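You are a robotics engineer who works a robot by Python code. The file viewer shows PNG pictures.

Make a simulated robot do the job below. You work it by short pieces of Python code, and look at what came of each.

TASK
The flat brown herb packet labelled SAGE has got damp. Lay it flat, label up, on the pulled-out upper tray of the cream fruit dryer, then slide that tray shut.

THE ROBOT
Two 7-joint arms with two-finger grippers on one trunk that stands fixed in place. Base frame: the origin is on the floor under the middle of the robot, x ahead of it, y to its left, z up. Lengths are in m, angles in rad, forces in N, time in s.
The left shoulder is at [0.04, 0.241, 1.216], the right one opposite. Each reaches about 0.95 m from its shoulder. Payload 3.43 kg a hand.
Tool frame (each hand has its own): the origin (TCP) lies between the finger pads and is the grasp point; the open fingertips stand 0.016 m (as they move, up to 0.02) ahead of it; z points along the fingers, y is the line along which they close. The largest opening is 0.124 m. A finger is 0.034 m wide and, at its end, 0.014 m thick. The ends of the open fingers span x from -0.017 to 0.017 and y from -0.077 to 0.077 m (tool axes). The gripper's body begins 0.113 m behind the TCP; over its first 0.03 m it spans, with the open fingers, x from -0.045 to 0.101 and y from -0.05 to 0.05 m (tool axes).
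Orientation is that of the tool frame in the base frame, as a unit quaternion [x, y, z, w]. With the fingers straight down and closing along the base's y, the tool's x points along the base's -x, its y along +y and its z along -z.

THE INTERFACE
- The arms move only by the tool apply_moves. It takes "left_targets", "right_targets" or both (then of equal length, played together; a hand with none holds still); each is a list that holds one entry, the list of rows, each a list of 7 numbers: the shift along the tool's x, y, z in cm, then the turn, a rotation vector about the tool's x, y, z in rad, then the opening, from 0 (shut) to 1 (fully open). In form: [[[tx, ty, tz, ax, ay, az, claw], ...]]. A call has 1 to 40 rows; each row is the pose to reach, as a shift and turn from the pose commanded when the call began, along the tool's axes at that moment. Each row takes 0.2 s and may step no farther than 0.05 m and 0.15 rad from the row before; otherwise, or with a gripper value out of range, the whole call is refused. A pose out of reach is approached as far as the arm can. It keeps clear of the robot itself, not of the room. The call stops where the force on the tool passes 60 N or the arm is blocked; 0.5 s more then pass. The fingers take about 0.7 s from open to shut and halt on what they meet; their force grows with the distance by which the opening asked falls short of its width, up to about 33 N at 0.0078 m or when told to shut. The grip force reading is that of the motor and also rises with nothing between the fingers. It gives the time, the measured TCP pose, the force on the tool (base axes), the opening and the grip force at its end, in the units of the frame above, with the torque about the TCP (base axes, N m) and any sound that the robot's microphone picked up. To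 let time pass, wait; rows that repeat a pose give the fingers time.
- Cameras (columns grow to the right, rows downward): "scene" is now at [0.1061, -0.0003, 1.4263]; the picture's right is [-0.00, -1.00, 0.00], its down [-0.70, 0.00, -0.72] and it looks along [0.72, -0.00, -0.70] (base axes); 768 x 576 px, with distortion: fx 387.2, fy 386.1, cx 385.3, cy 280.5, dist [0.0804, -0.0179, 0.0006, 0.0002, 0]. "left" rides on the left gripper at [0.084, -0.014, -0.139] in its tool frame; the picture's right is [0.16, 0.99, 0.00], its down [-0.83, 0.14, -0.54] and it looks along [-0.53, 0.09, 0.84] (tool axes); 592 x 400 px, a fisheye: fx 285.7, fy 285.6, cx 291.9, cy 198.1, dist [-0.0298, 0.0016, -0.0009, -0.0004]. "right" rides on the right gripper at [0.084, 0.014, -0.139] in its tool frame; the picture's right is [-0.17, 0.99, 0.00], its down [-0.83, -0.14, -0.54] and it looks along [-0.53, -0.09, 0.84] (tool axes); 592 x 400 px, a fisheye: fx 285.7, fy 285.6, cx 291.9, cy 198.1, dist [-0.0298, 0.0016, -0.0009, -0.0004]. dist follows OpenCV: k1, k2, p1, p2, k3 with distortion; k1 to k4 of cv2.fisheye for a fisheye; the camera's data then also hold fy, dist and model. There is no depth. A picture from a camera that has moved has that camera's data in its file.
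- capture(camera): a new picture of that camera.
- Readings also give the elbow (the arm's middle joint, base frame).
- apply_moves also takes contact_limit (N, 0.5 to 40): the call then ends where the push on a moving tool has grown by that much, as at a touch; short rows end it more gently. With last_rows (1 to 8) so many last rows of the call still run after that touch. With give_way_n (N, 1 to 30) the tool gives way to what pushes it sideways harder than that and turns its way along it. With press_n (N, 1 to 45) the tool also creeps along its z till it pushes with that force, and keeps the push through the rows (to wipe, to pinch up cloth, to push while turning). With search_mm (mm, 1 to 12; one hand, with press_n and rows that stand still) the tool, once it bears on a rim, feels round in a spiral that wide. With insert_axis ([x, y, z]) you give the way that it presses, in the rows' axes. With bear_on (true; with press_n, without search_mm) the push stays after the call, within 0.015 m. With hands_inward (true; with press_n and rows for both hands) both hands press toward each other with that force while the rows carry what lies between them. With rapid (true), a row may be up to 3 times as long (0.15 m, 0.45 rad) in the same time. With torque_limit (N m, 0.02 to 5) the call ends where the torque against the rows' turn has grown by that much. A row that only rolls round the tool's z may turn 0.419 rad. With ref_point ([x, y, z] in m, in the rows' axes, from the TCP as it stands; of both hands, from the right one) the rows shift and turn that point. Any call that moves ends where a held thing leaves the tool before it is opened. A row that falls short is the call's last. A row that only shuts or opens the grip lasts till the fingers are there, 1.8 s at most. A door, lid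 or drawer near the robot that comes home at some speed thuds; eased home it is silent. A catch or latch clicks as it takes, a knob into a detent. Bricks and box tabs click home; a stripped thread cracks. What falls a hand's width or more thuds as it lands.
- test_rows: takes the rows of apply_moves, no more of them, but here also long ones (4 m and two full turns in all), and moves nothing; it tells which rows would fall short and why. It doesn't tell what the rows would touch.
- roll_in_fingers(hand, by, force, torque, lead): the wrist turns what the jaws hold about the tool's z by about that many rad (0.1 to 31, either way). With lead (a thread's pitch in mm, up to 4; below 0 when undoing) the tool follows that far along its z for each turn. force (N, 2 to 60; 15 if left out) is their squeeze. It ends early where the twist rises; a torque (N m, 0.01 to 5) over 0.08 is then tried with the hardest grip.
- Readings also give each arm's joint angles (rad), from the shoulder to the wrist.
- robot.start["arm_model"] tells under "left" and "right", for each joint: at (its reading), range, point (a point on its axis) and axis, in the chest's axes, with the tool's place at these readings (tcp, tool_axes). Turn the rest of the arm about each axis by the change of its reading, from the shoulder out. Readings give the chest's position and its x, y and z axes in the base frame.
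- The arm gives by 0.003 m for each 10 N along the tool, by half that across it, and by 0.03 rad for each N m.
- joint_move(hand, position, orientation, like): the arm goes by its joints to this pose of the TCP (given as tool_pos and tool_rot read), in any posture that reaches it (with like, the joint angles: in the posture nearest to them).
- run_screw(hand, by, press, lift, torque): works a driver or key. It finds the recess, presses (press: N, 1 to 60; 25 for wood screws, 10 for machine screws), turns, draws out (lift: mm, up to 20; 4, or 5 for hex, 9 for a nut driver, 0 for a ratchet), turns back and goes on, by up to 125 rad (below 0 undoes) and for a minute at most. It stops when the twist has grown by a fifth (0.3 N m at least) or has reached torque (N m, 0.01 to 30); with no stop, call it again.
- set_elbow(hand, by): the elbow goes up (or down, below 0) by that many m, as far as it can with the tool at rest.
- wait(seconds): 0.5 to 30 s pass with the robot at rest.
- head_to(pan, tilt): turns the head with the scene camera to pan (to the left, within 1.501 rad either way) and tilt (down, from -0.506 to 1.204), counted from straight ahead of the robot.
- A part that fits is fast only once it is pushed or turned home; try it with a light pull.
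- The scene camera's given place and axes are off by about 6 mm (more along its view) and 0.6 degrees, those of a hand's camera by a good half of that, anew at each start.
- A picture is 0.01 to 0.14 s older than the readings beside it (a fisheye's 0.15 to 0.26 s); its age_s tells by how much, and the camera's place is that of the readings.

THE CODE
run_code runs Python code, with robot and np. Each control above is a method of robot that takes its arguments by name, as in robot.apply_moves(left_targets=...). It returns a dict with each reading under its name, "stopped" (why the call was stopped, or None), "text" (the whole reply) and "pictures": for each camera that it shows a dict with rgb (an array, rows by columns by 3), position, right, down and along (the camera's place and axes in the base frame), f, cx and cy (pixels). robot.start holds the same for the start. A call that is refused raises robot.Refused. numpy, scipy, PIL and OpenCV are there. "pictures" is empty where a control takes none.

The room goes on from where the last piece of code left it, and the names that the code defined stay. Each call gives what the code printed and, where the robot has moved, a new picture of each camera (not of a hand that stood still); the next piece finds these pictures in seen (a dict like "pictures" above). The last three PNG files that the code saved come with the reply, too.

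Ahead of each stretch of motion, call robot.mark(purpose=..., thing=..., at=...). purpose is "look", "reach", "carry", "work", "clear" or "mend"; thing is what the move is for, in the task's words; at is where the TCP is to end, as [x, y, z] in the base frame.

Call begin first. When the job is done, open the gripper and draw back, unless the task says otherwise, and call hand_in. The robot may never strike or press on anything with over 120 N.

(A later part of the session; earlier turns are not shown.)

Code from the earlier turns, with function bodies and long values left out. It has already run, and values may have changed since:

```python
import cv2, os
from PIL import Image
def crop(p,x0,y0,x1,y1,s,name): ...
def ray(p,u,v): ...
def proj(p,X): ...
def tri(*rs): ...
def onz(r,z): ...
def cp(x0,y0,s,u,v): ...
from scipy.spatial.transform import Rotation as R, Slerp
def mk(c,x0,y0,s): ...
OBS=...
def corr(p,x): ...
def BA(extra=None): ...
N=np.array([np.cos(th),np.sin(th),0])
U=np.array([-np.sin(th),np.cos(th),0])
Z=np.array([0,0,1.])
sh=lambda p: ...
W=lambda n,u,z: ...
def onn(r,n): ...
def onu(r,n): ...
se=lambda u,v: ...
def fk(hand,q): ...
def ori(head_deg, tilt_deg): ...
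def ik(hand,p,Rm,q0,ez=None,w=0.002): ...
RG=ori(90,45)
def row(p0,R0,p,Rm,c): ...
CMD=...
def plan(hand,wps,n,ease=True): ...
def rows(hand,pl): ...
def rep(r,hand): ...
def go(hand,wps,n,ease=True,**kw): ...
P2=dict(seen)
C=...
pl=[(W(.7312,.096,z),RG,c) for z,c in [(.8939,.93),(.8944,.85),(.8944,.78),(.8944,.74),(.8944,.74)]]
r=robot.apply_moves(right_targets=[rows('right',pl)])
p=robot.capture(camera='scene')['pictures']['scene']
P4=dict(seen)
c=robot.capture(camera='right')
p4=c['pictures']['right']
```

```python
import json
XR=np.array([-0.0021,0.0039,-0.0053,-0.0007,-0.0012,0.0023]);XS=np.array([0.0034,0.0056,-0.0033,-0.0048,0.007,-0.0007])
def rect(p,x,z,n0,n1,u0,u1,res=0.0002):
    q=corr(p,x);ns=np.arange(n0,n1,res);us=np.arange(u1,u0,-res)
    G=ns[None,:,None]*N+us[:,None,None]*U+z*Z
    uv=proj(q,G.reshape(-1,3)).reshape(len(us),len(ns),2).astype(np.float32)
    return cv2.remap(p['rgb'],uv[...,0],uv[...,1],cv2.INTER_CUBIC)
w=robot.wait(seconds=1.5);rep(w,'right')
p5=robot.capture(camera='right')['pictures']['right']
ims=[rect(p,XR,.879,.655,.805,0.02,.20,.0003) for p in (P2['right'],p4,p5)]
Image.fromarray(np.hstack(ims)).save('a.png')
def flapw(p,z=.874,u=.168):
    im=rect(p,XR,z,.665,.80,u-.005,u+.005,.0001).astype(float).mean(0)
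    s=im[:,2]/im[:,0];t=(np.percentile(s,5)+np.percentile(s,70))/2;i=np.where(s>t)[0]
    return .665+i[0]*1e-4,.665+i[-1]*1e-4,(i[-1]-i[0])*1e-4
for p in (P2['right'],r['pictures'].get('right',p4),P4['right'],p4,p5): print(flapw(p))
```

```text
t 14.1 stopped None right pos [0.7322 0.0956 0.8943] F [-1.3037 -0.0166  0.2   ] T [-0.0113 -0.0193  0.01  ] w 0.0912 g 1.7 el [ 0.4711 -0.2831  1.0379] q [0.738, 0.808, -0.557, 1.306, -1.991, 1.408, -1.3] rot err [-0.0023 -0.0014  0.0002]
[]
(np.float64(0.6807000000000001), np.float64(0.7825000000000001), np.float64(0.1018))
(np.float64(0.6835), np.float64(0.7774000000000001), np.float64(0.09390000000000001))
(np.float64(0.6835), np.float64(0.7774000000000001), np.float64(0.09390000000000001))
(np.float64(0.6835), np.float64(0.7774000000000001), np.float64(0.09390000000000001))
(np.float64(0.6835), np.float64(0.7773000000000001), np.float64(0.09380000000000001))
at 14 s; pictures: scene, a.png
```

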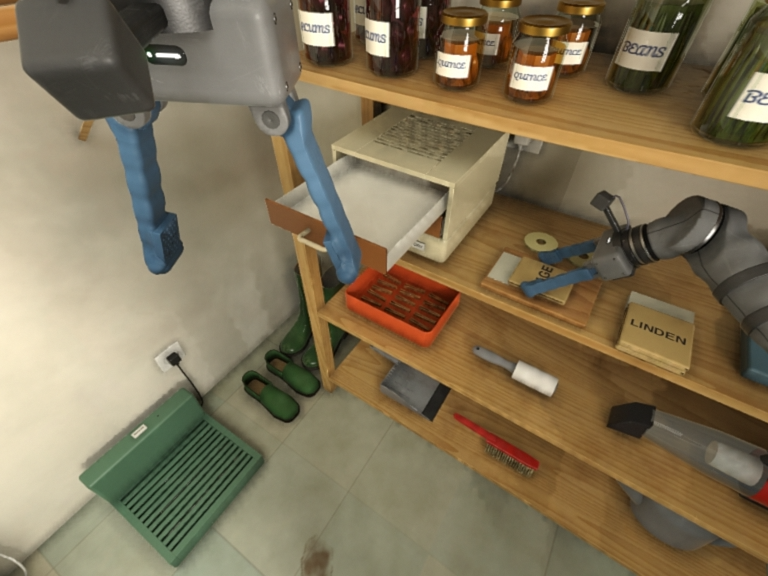

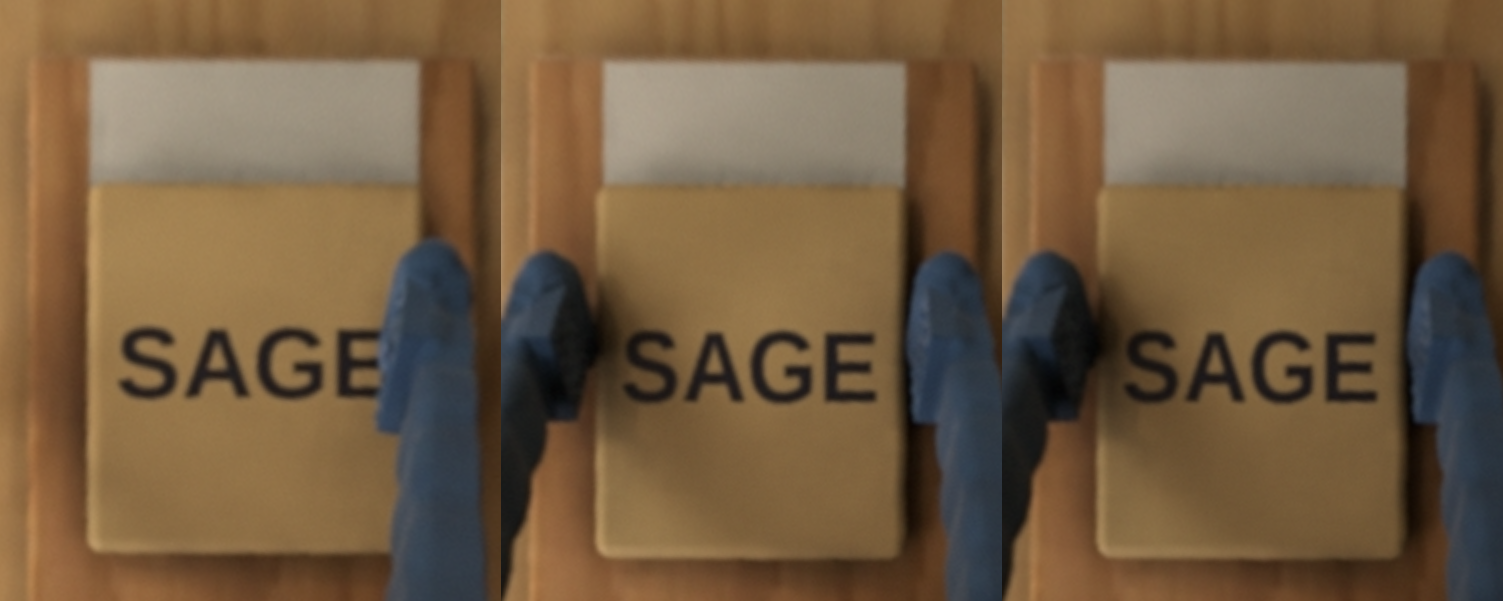

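```python
CMD['right']=[np.array(w['right_tool_pos']),R.from_quat(w['right_tool_rot']).as_matrix(),.74]
PG=W(.7312,.096,.8944)
robot.mark(purpose="mend",thing="SAGE herb packet",at=[float(v) for v in PG])
r=robot.apply_moves(right_targets=[[[0,0,0,0,0,0,.84],[0,0,0,0,0,0,.84]]]);CMD['right'][2]=.84
rep(r,'right')
p6=robot.capture(camera='right')['pictures']['right'];print(flapw(p6))
Image.fromarray(np.hstack([rect(p,XR,.879,.655,.805,0.02,.20,.0003) for p in (P2['right'],p5,p6)])).save('a.png')
```

```text
t 15.0 stopped None right pos [0.7321 0.0956 0.8943] F [-0.2799 -0.3027  0.1   ] T [ 0.0026 -0.0222 -0.04  ] w 0.1039 g 0.0 el [ 0.4711 -0.2831  1.0379] q [0.738, 0.808, -0.557, 1.306, -1.991, 1.408, -1.3] rot err [ 0.  0. -0.]
["right joints allow a turn about the tool's z of: [4.712, -1.745]"]
(np.float64(0.6796), np.float64(0.7813), np.float64(0.1017))
at 15 s; pictures: scene, right, a.png
```

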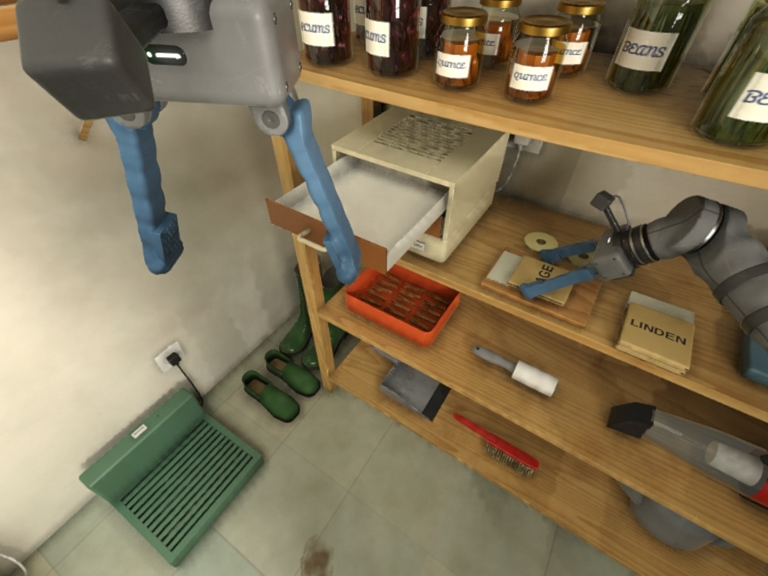

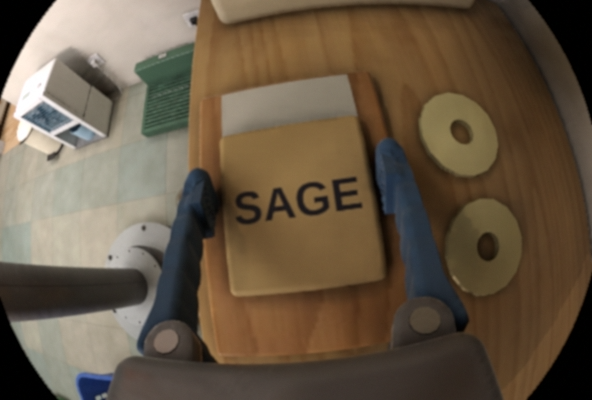

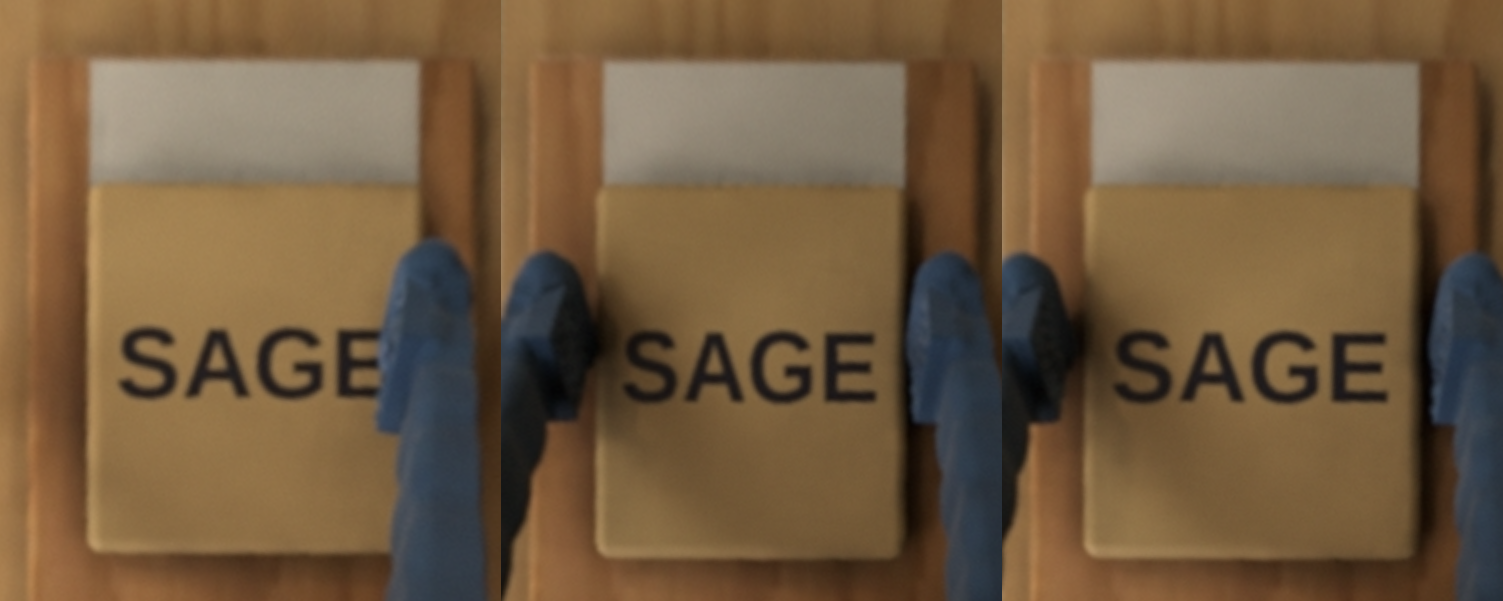

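```python
robot.mark(purpose="reach",thing="SAGE herb packet",at=[float(v) for v in PG])
r=robot.apply_moves(right_targets=[[[0,0,0,0,0,0,.68],[0,0,0,0,0,0,.68],[0,0,0,0,0,0,.68]]]);CMD['right'][2]=.68
rep(r,'right')
p7=robot.capture(camera='right')['pictures']['right'];print(flapw(p7))
Image.fromarray(np.hstack([rect(p,XR,.879,.655,.805,0.02,.20,.0003) for p in (p6,p7)])).save('a.png')
p=robot.capture(camera='scene')['pictures']['scene'];crop(p,475,230,630,335,8,'b.png')
```

```text
t 16.2 stopped None right pos [0.732  0.0955 0.8946] F [-0.283  -0.6632  0.5   ] T [0.0251 0.0164 0.03  ] w 0.0858 g 3.9 el [ 0.4704 -0.2813  1.0389] q [0.738, 0.808, -0.557, 1.306, -1.991, 1.408, -1.3] rot err [ 0.0029  0.0014 -0.0013]
["right joints allow a turn about the tool's z of: [4.712, -1.745]"]
(np.float64(0.686), np.float64(0.7742), np.float64(0.0882))
at 16 s; pictures: scene, right, a.png, b.png
```

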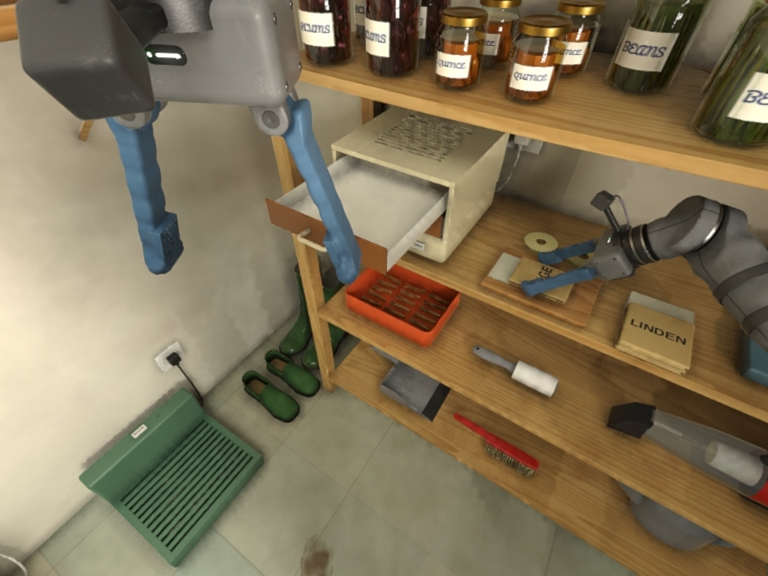

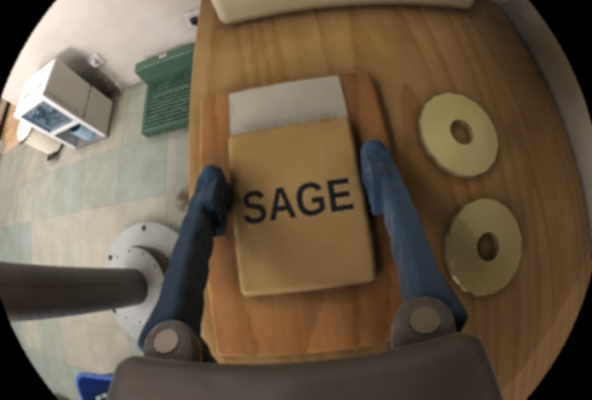

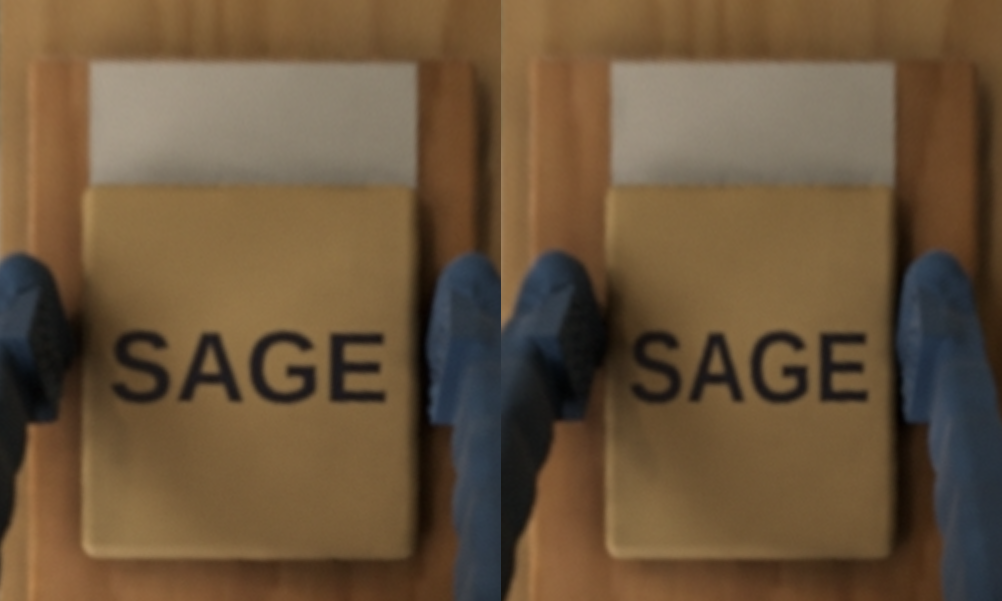

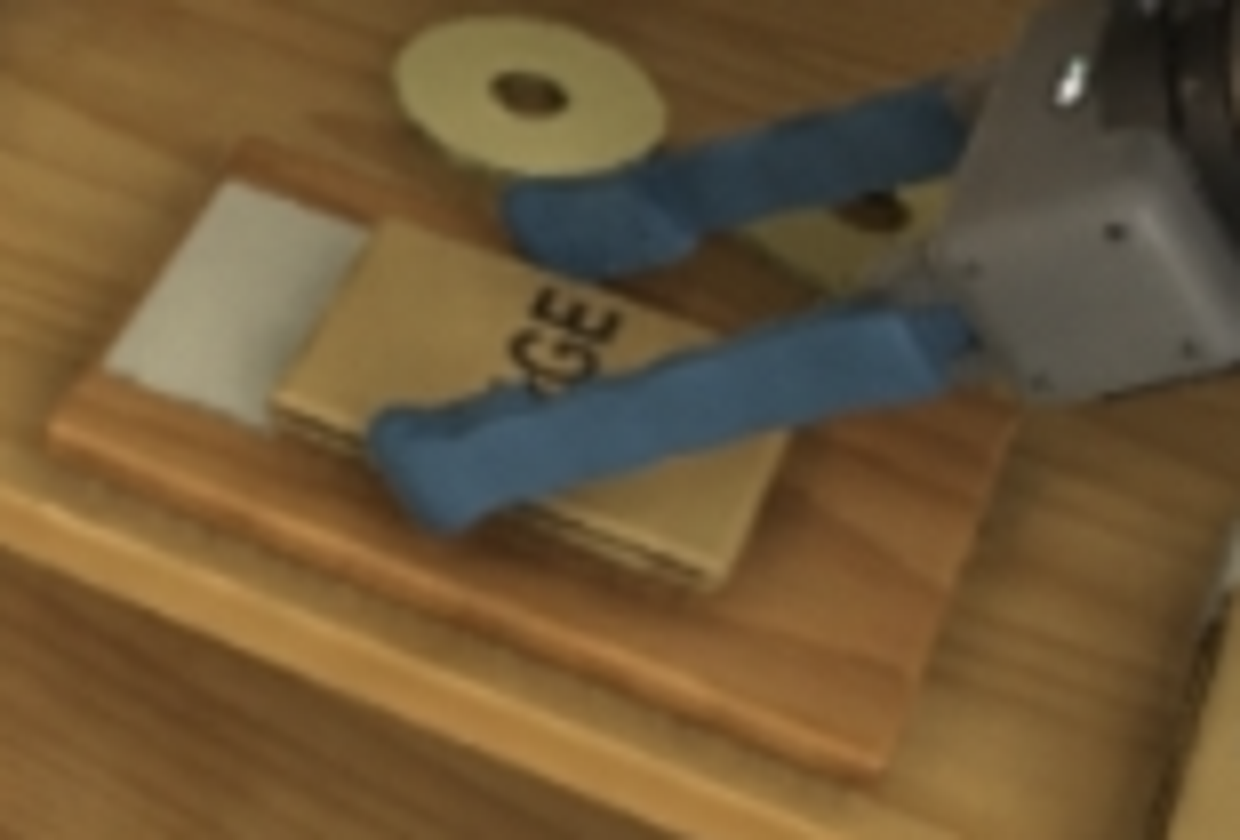

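```python
robot.mark(purpose="carry",thing="SAGE herb packet",at=[float(v) for v in W(.575,.41,1.02)])
r=go('right',[(W(.731,.096,.908),RG,.68),(W(.722,.096,.921),RG,.68)],4)
p8=robot.capture(camera='right')['pictures']['right']
Image.fromarray(cv2.resize(np.hstack([p['rgb'][55:330,180:420] for p in (p7,p8)]),None,fx=3,fy=3,interpolation=cv2.INTER_CUBIC)).save('a.png')
p=robot.capture(camera='scene')['pictures']['scene'];crop(p,475,225,630,335,8,'b.png')
```

```text
t 17.5 stopped None right pos [0.7209 0.0972 0.9211] F [ 0.6632 -0.283  -0.1   ] T [-0.0058 -0.0277 -0.01  ] w 0.0858 g 4.0 el [ 0.4696 -0.2962  1.0449] q [0.749, 0.841, -0.555, 1.388, -1.998, 1.429, -1.234] rot err [-0.0023 -0.0014  0.0002]
["right joints allow a turn about the tool's z of: [4.712, -1.745]"]
at 18 s; pictures: scene, right, a.png, b.png
```

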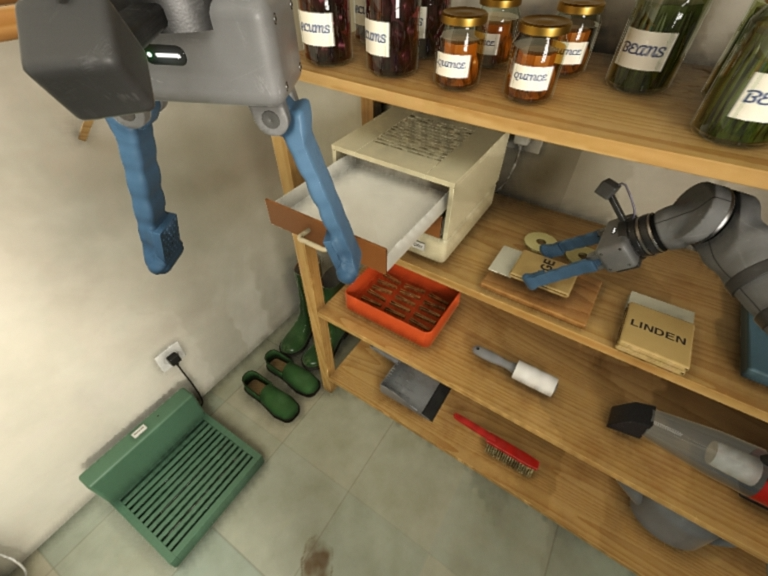

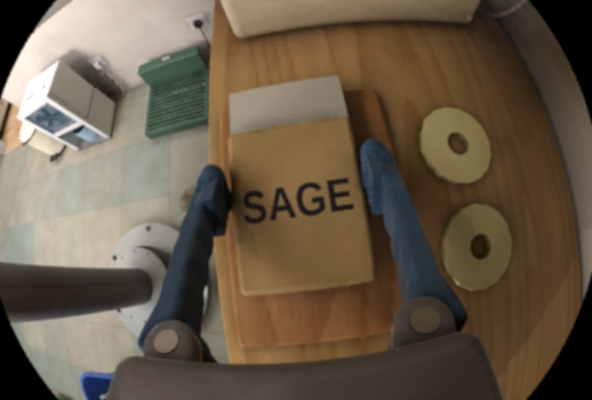

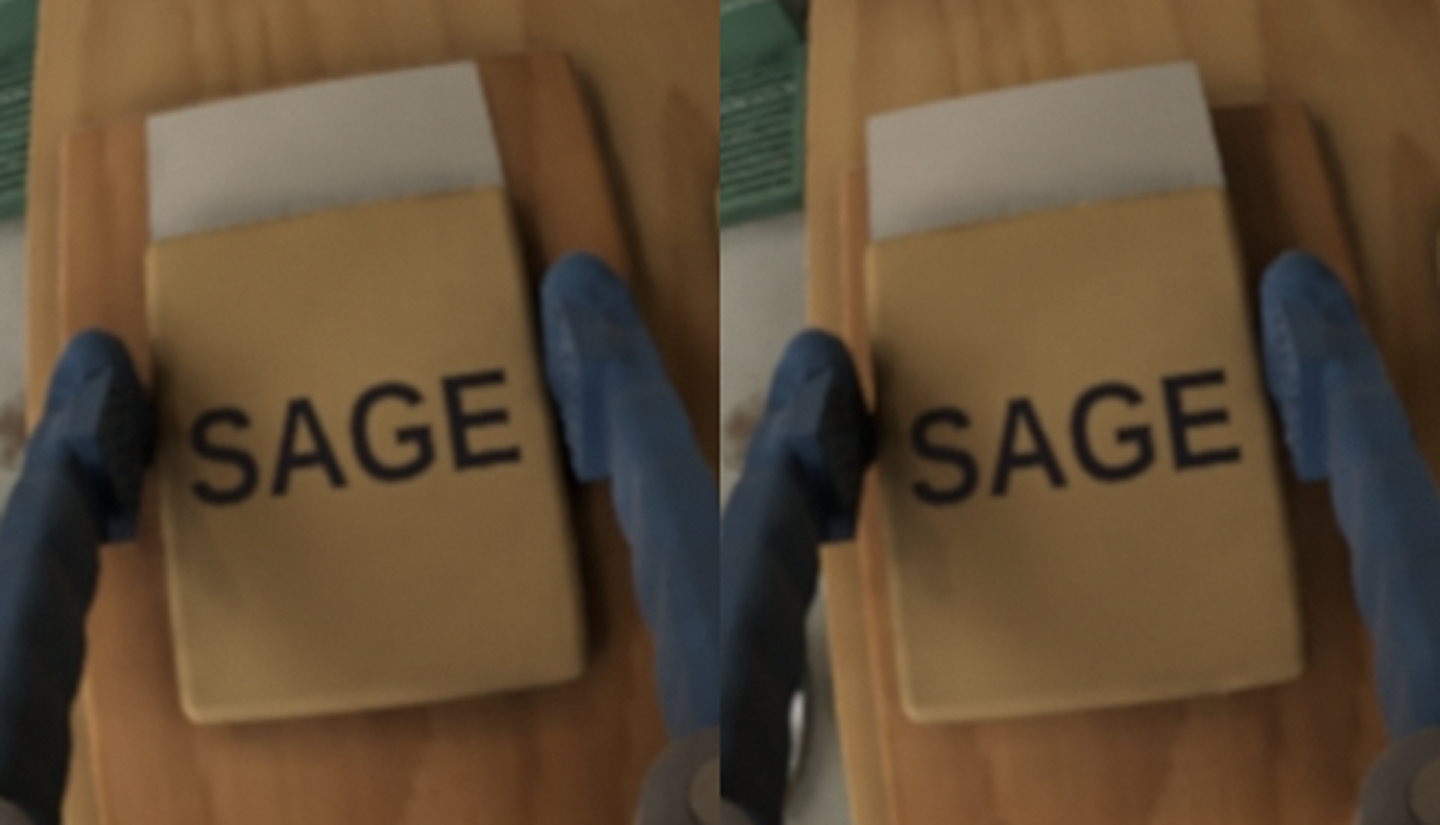

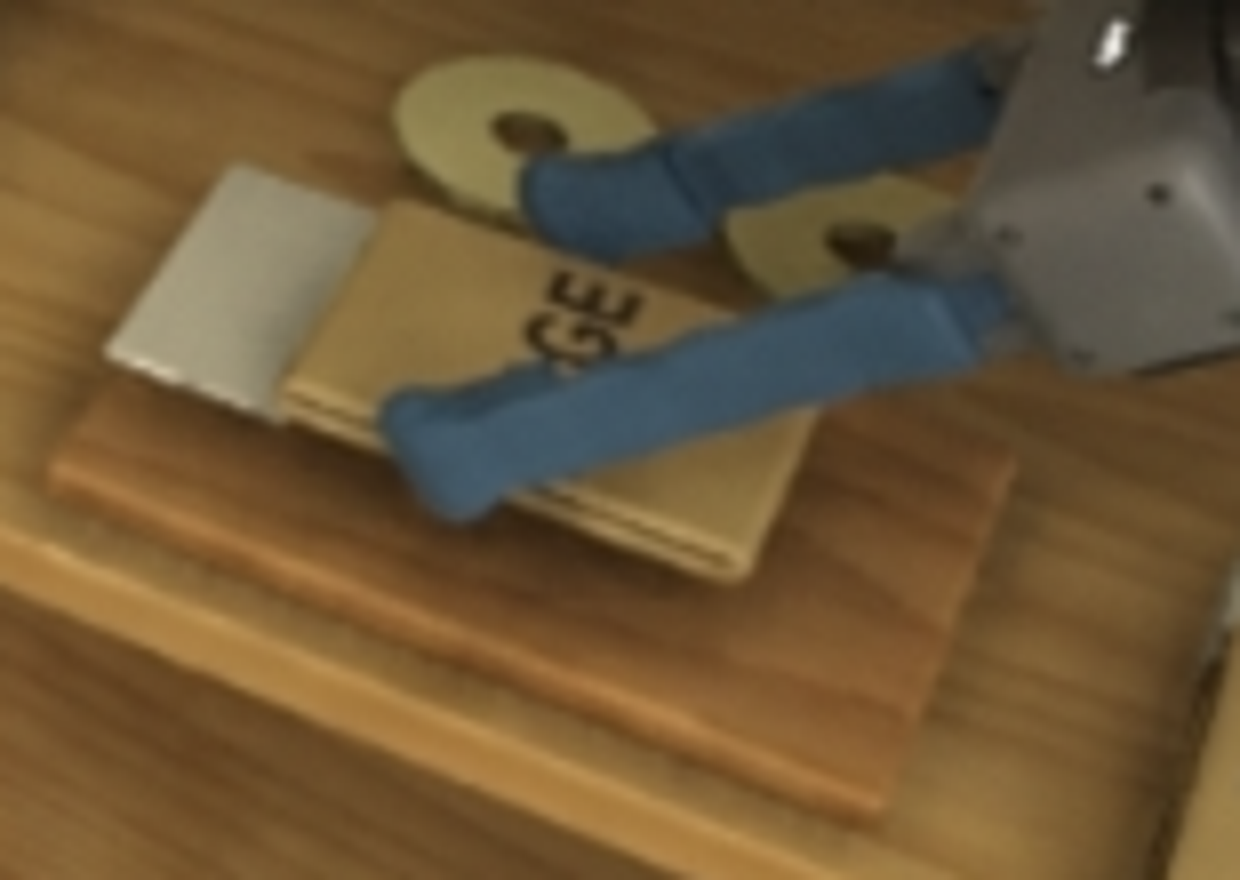

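```python
def clear(P):
    # min distance of the arm's centre line to the upper shelf and the jars over it
    d=9
    for a,b in ((P[2],P[3]),(P[3],P[4]),(P[4],P[5]),(P[5],P[6])):
        for s in np.linspace(0,1,8):
            x=sh(a+(b-a)*s);d=min(d,np.hypot(max(.645-x[0],0),max(1.179-x[2],0)))
    return d
wps=[(W(.61,.10,.925),RG,.68),(W(.555,.11,.955),RG,.68),(W(.542,.135,1.04),RG,.68),(W(.545,.195,1.088),RG,.68),(W(.555,.32,1.09),RG,.68),(W(.562,.405,1.075),RG,.68)]
pl=plan('right',wps,22)
q=np.array(r['right_joint angles']);pp=CMD['right'][0]
for p,Rm,c in pl+[(W(.564,.405,1.02),RG,.68)]:
    q,e=ik('right',p,Rm,q);P=fk('right',q)[0];print(sh(p).round(3),round(np.linalg.norm(p-pp),3),q.round(2),round(e,4),sh(P[3]).round(3),round(clear(P),3));pp=p
print(robot.test_rows(right_targets=[rows('right',pl+[(W(.564,.405,1.02),RG,.68)])])['text'])
```

```text
[0.711 0.096 0.921] 0.011 [ 0.72  0.85 -0.55  1.43 -2.    1.42 -1.21] 0.0 [ 0.467 -0.299  1.044] 0.085
[0.696 0.096 0.921] 0.015 [ 0.69  0.87 -0.53  1.5  -2.    1.4  -1.16] 0.0 [ 0.461 -0.308  1.041] 0.084
[0.678 0.097 0.922] 0.019 [ 0.64  0.89 -0.51  1.58 -2.01  1.38 -1.1 ] 0.0 [ 0.454 -0.319  1.038] 0.084
[0.656 0.097 0.922] 0.022 [ 0.59  0.91 -0.5   1.67 -2.02  1.36 -1.04] 0.0 [ 0.447 -0.33   1.035] 0.083
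[0.632 0.099 0.923] 0.024 [ 0.54  0.93 -0.48  1.76 -2.04  1.34 -0.96] 0.0 [ 0.44  -0.34   1.033] 0.083
[0.606 0.1   0.925] 0.026 [ 0.49  0.95 -0.46  1.86 -2.07  1.32 -0.88] 0.0 [ 0.433 -0.35   1.031] 0.089
[0.575 0.104 0.937] 0.033 [ 0.46  0.97 -0.45  1.97 -2.11  1.32 -0.78] 0.0 [ 0.428 -0.359  1.032] 0.098
[0.555 0.11  0.956] 0.029 [ 0.48  0.98 -0.44  2.05 -2.14  1.35 -0.7 ] 0.0 [ 0.43  -0.359  1.036] 0.103
[0.547 0.117 0.985] 0.03 [ 0.55  0.97 -0.45  2.09 -2.16  1.41 -0.66] 0.0 [ 0.44  -0.351  1.044] 0.1
[0.543 0.127 1.02 ] 0.037 [ 0.65  0.96 -0.47  2.1  -2.17  1.49 -0.62] 0.0 [ 0.455 -0.337  1.055] 0.102
[0.542 0.141 1.049] 0.032 [ 0.76  0.92 -0.5   2.09 -2.18  1.56 -0.59] 0.0 [ 0.47  -0.317  1.064] 0.103
[0.543 0.167 1.076] 0.037 [ 0.88  0.85 -0.56  2.05 -2.22  1.63 -0.57] 0.0 [ 0.487 -0.285  1.074] 0.102
[0.545 0.197 1.088] 0.032 [ 0.96  0.78 -0.62  1.99 -2.27  1.66 -0.55] 0.0 [ 0.498 -0.253  1.08 ] 0.1
[0.547 0.228 1.089] 0.031 [ 1.01  0.7  -0.67  1.93 -2.31  1.66 -0.54] 0.0 [ 0.504 -0.223  1.081] 0.098
[0.55  0.259 1.09 ] 0.032 [ 1.05  0.63 -0.71  1.85 -2.35  1.66 -0.54] 0.0 [ 0.507 -0.193  1.084] 0.095
[0.552 0.29  1.09 ] 0.031 [ 1.09  0.56 -0.75  1.77 -2.38  1.64 -0.54] 0.0 [ 0.509 -0.164  1.087] 0.093
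[0.555 0.318 1.09 ] 0.028 [ 1.12  0.49 -0.77  1.7  -2.4   1.63 -0.54] 0.0 [ 0.508 -0.138  1.091] 0.09
[0.557 0.342 1.089] 0.025 [ 1.15  0.43 -0.79  1.62 -2.42  1.61 -0.55] 0.0 [ 0.506 -0.116  1.095] 0.088
[0.559 0.364 1.085] 0.022 [ 1.16  0.38 -0.81  1.56 -2.43  1.59 -0.56] 0.0 [ 0.502 -0.097  1.097] 0.087
[0.56  0.381 1.081] 0.018 [ 1.17  0.34 -0.82  1.5  -2.44  1.57 -0.57] 0.0 [ 0.499 -0.081  1.099] 0.085
[0.561 0.395 1.077] 0.014 [ 1.18  0.31 -0.83  1.45 -2.44  1.56 -0.58] 0.0 [ 0.495 -0.069  1.1  ] 0.084
[0.562 0.405 1.075] 0.01 [ 1.19  0.28 -0.83  1.41 -2.45  1.54 -0.58] 0.0 [ 0.493 -0.06   1.101] 0.083
[0.564 0.405 1.02 ] 0.055 [ 1.09  0.29 -0.84  1.41 -2.46  1.46 -0.6 ] 0.0 [ 0.483 -0.068  1.069] 0.081
every row is in reach
at 18 s; pictures: scene
```

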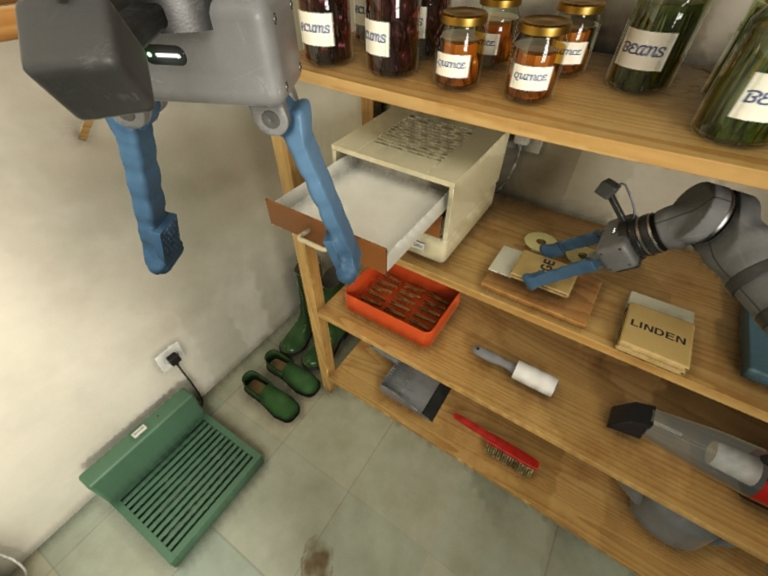

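```python
robot.mark(purpose="carry",thing="SAGE herb packet",at=[float(v) for v in W(.564,.405,1.02)])
wps[-1]=(W(.562,.405,1.07),RG,.68)
r=go('right',wps,22)
P9=dict(right=robot.capture(camera='right')['pictures']['right'],left=robot.capture(camera='left')['pictures']['left'],scene=robot.capture(camera='scene')['pictures']['scene'])
crop(P9['left'],120,190,350,400,5,'a.png');crop(P9['right'],0,0,592,400,2,'b.png');crop(P9['scene'],250,60,560,300,4,'c.png')
```

```text
t 22.4 stopped None right pos [0.5616 0.4043 1.0736] F [-0.7666  1.1715  0.6   ] T [-0.0306 -0.0081 -0.01  ] w 0.0858 g 3.9 el [ 0.4933 -0.0606  1.1017] q [1.187, 0.288, -0.843, 1.415, -2.44, 1.534, -0.574] rot err [-0.0015  0.0003  0.0009]
["right joints allow a turn about the tool's z of: [3.84, -2.618]"]
at 22 s; pictures: scene, right, a.png, b.png, c.png
```

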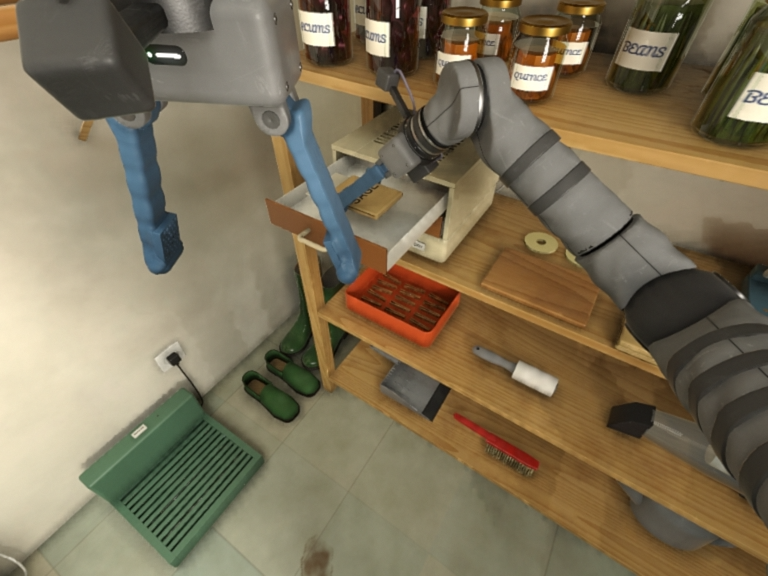

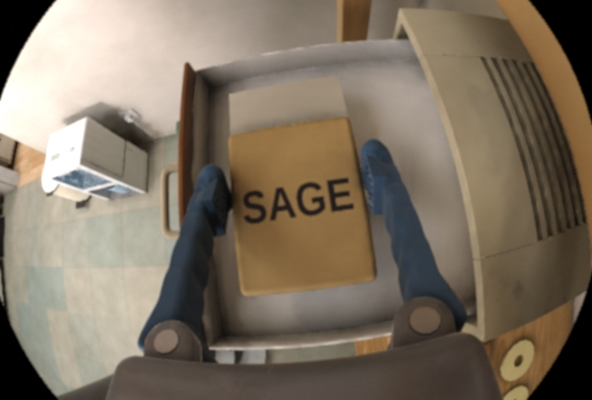

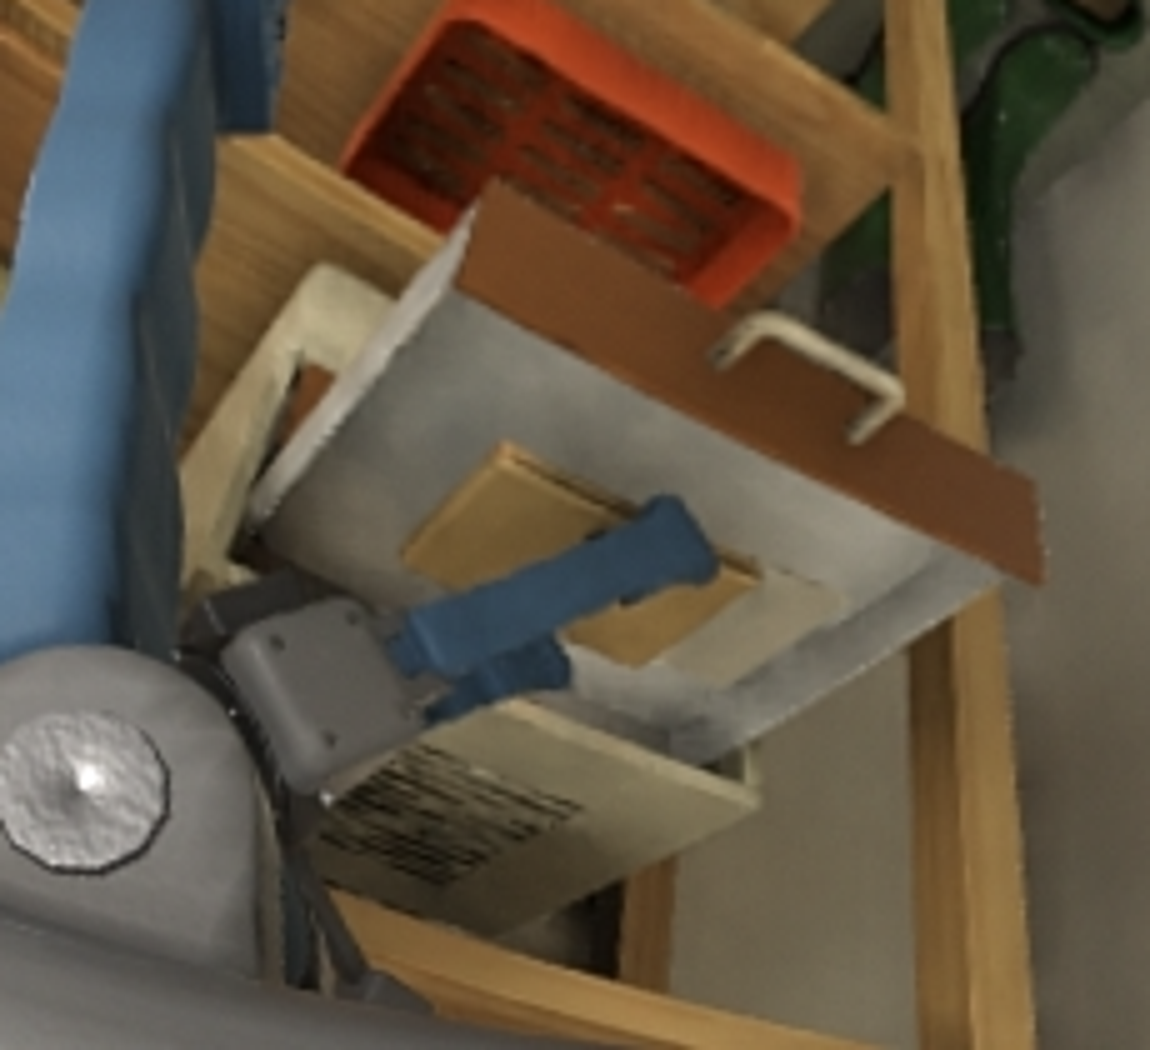

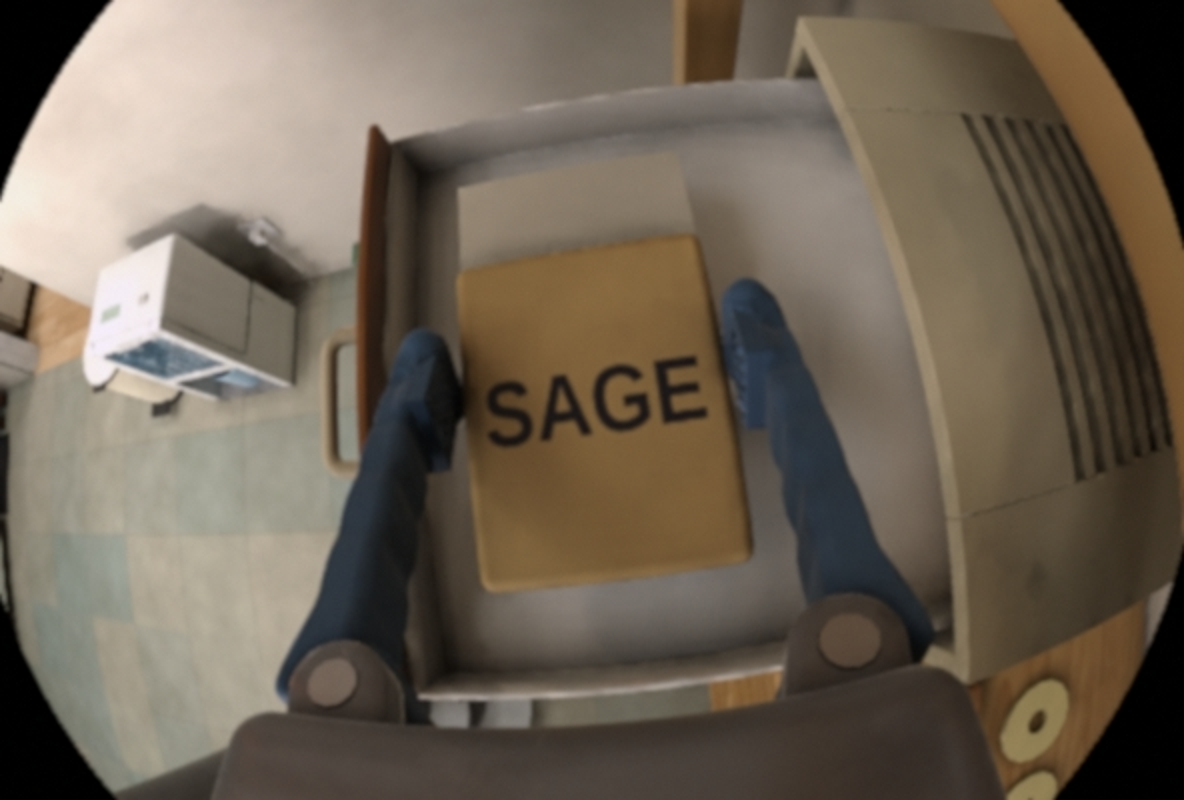

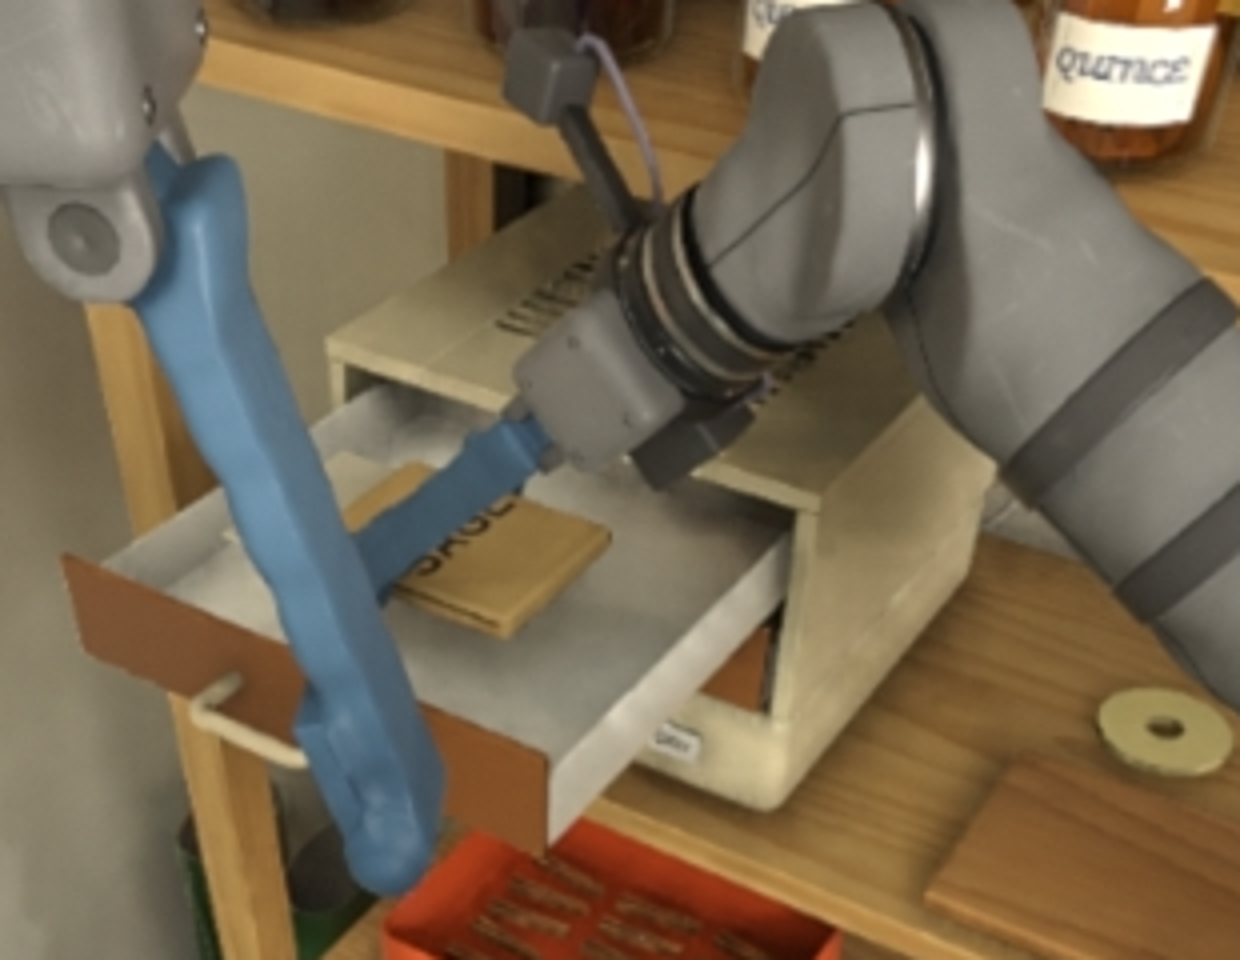

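```python
c9=corr(P9['right'],XR)
g=lambda u,v: ray(c9,*cp(0,0,2,u,v))
for k,uv in {'tray_top_l':(373,124),'dry_top_fl':(801,17),'dry_top_fr':(970,682)}.items():
    Xk,e=tri(g(*uv),*[ray(C[c],u,v) for c,u,v in OBS[k]]);print(k,sh(Xk),np.round(e,4))
for nm,uv,z in [('rim FL',(392,143),1.032),('rim FR',(420,695),1.032),('rim L',(780,80),1.032),('rim R',(780,668),1.032),('floor FL',(425,175),.995),('floor FR',(447,668),.995),('handle',(328,400),1.021),('hL',(335,338),1.021),('hR',(340,470),1.021)]:
    print(nm,sh(onz(g(*uv),z)))
print('floor z',sh(onu(g(425,175),.537)),sh(onu(g(600,133),.537)))
print('upper edge',sh(onz(g(1045,90),1.18)),sh(onz(g(1150,350),1.18)))
```

```text
tray_top_l [0.4732 0.5498 1.0439] [0.0003 0.0004 0.0004 0.0009]
dry_top_fl [0.6792 0.563  1.0588] [0.0007 0.0007 0.0002]
dry_top_fr [0.6781 0.2834 1.0577] [0.0022 0.001  0.0019 0.001 ]
rim FL [0.4784 0.5445 1.032 ]
rim FR [0.4793 0.2993 1.032 ]
rim L [0.6667 0.5458 1.032 ]
rim R [0.6144 0.2982 1.032 ]
floor FL [0.4819 0.5479 0.995 ]
floor FR [0.4774 0.3013 0.995 ]
handle [0.443  0.4239 1.021 ]
hL [0.4468 0.4521 1.021 ]
hR [0.4481 0.3926 1.021 ]
floor z [0.4874 0.537  1.009 ] [0.5772 0.537  1.0145]
upper edge [0.6481 0.4123 1.18  ] [0.6475 0.3692 1.18  ]
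at 22 s; pictures: none, as the robot has not moved
```

```python
robot.mark(purpose="carry",thing="SAGE herb packet",at=[float(v) for v in W(.567,.408,1.023)])
zs=[1.062,1.052,1.042,1.036,1.032]+list(np.arange(1.030,1.0115,-.0015))
pl=[(W(np.interp(z,[1.04,1.07],[.567,.562]),np.interp(z,[1.04,1.07],[.408,.405]),z),RG,.68) for z in zs]
r=robot.apply_moves(right_targets=[rows('right',pl)],contact_limit=2.5)
CMD['right'][0]=W(.567,.408,r['right_tool_pos'][2])
rep(r,'right')
crop(robot.capture(camera='left')['pictures']['left'],120,190,350,400,5,'a.png');crop(robot.capture(camera='scene')['pictures']['scene'],260,120,480,290,6,'b.png')
```

```text
t 26.4 stopped stopped in row 15 (right hand): the force on the tool changed by as much as was asked; the commanded pose now lies on the row's line, as far along as the tool got right pos [0.5677 0.4089 1.0217] F [ 0.1033 -0.8884  0.    ] T [ 0.0332 -0.0142 -0.03  ] w 0.0858 g 4.0 el [ 0.484  -0.0672  1.077 ] q [1.114, 0.284, -0.855, 1.388, -2.442, 1.443, -0.588] rot err [-0.0011  0.0009 -0.0007]
["right joints allow a turn about the tool's z of: [3.84, -2.618]", "stopped in row 15 (right hand): the force on the tool changed by as much as was asked; the commanded pose now lies on the row's line, as far along as the tool got"]
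at 26 s; pictures: scene, right, a.png, b.png
```

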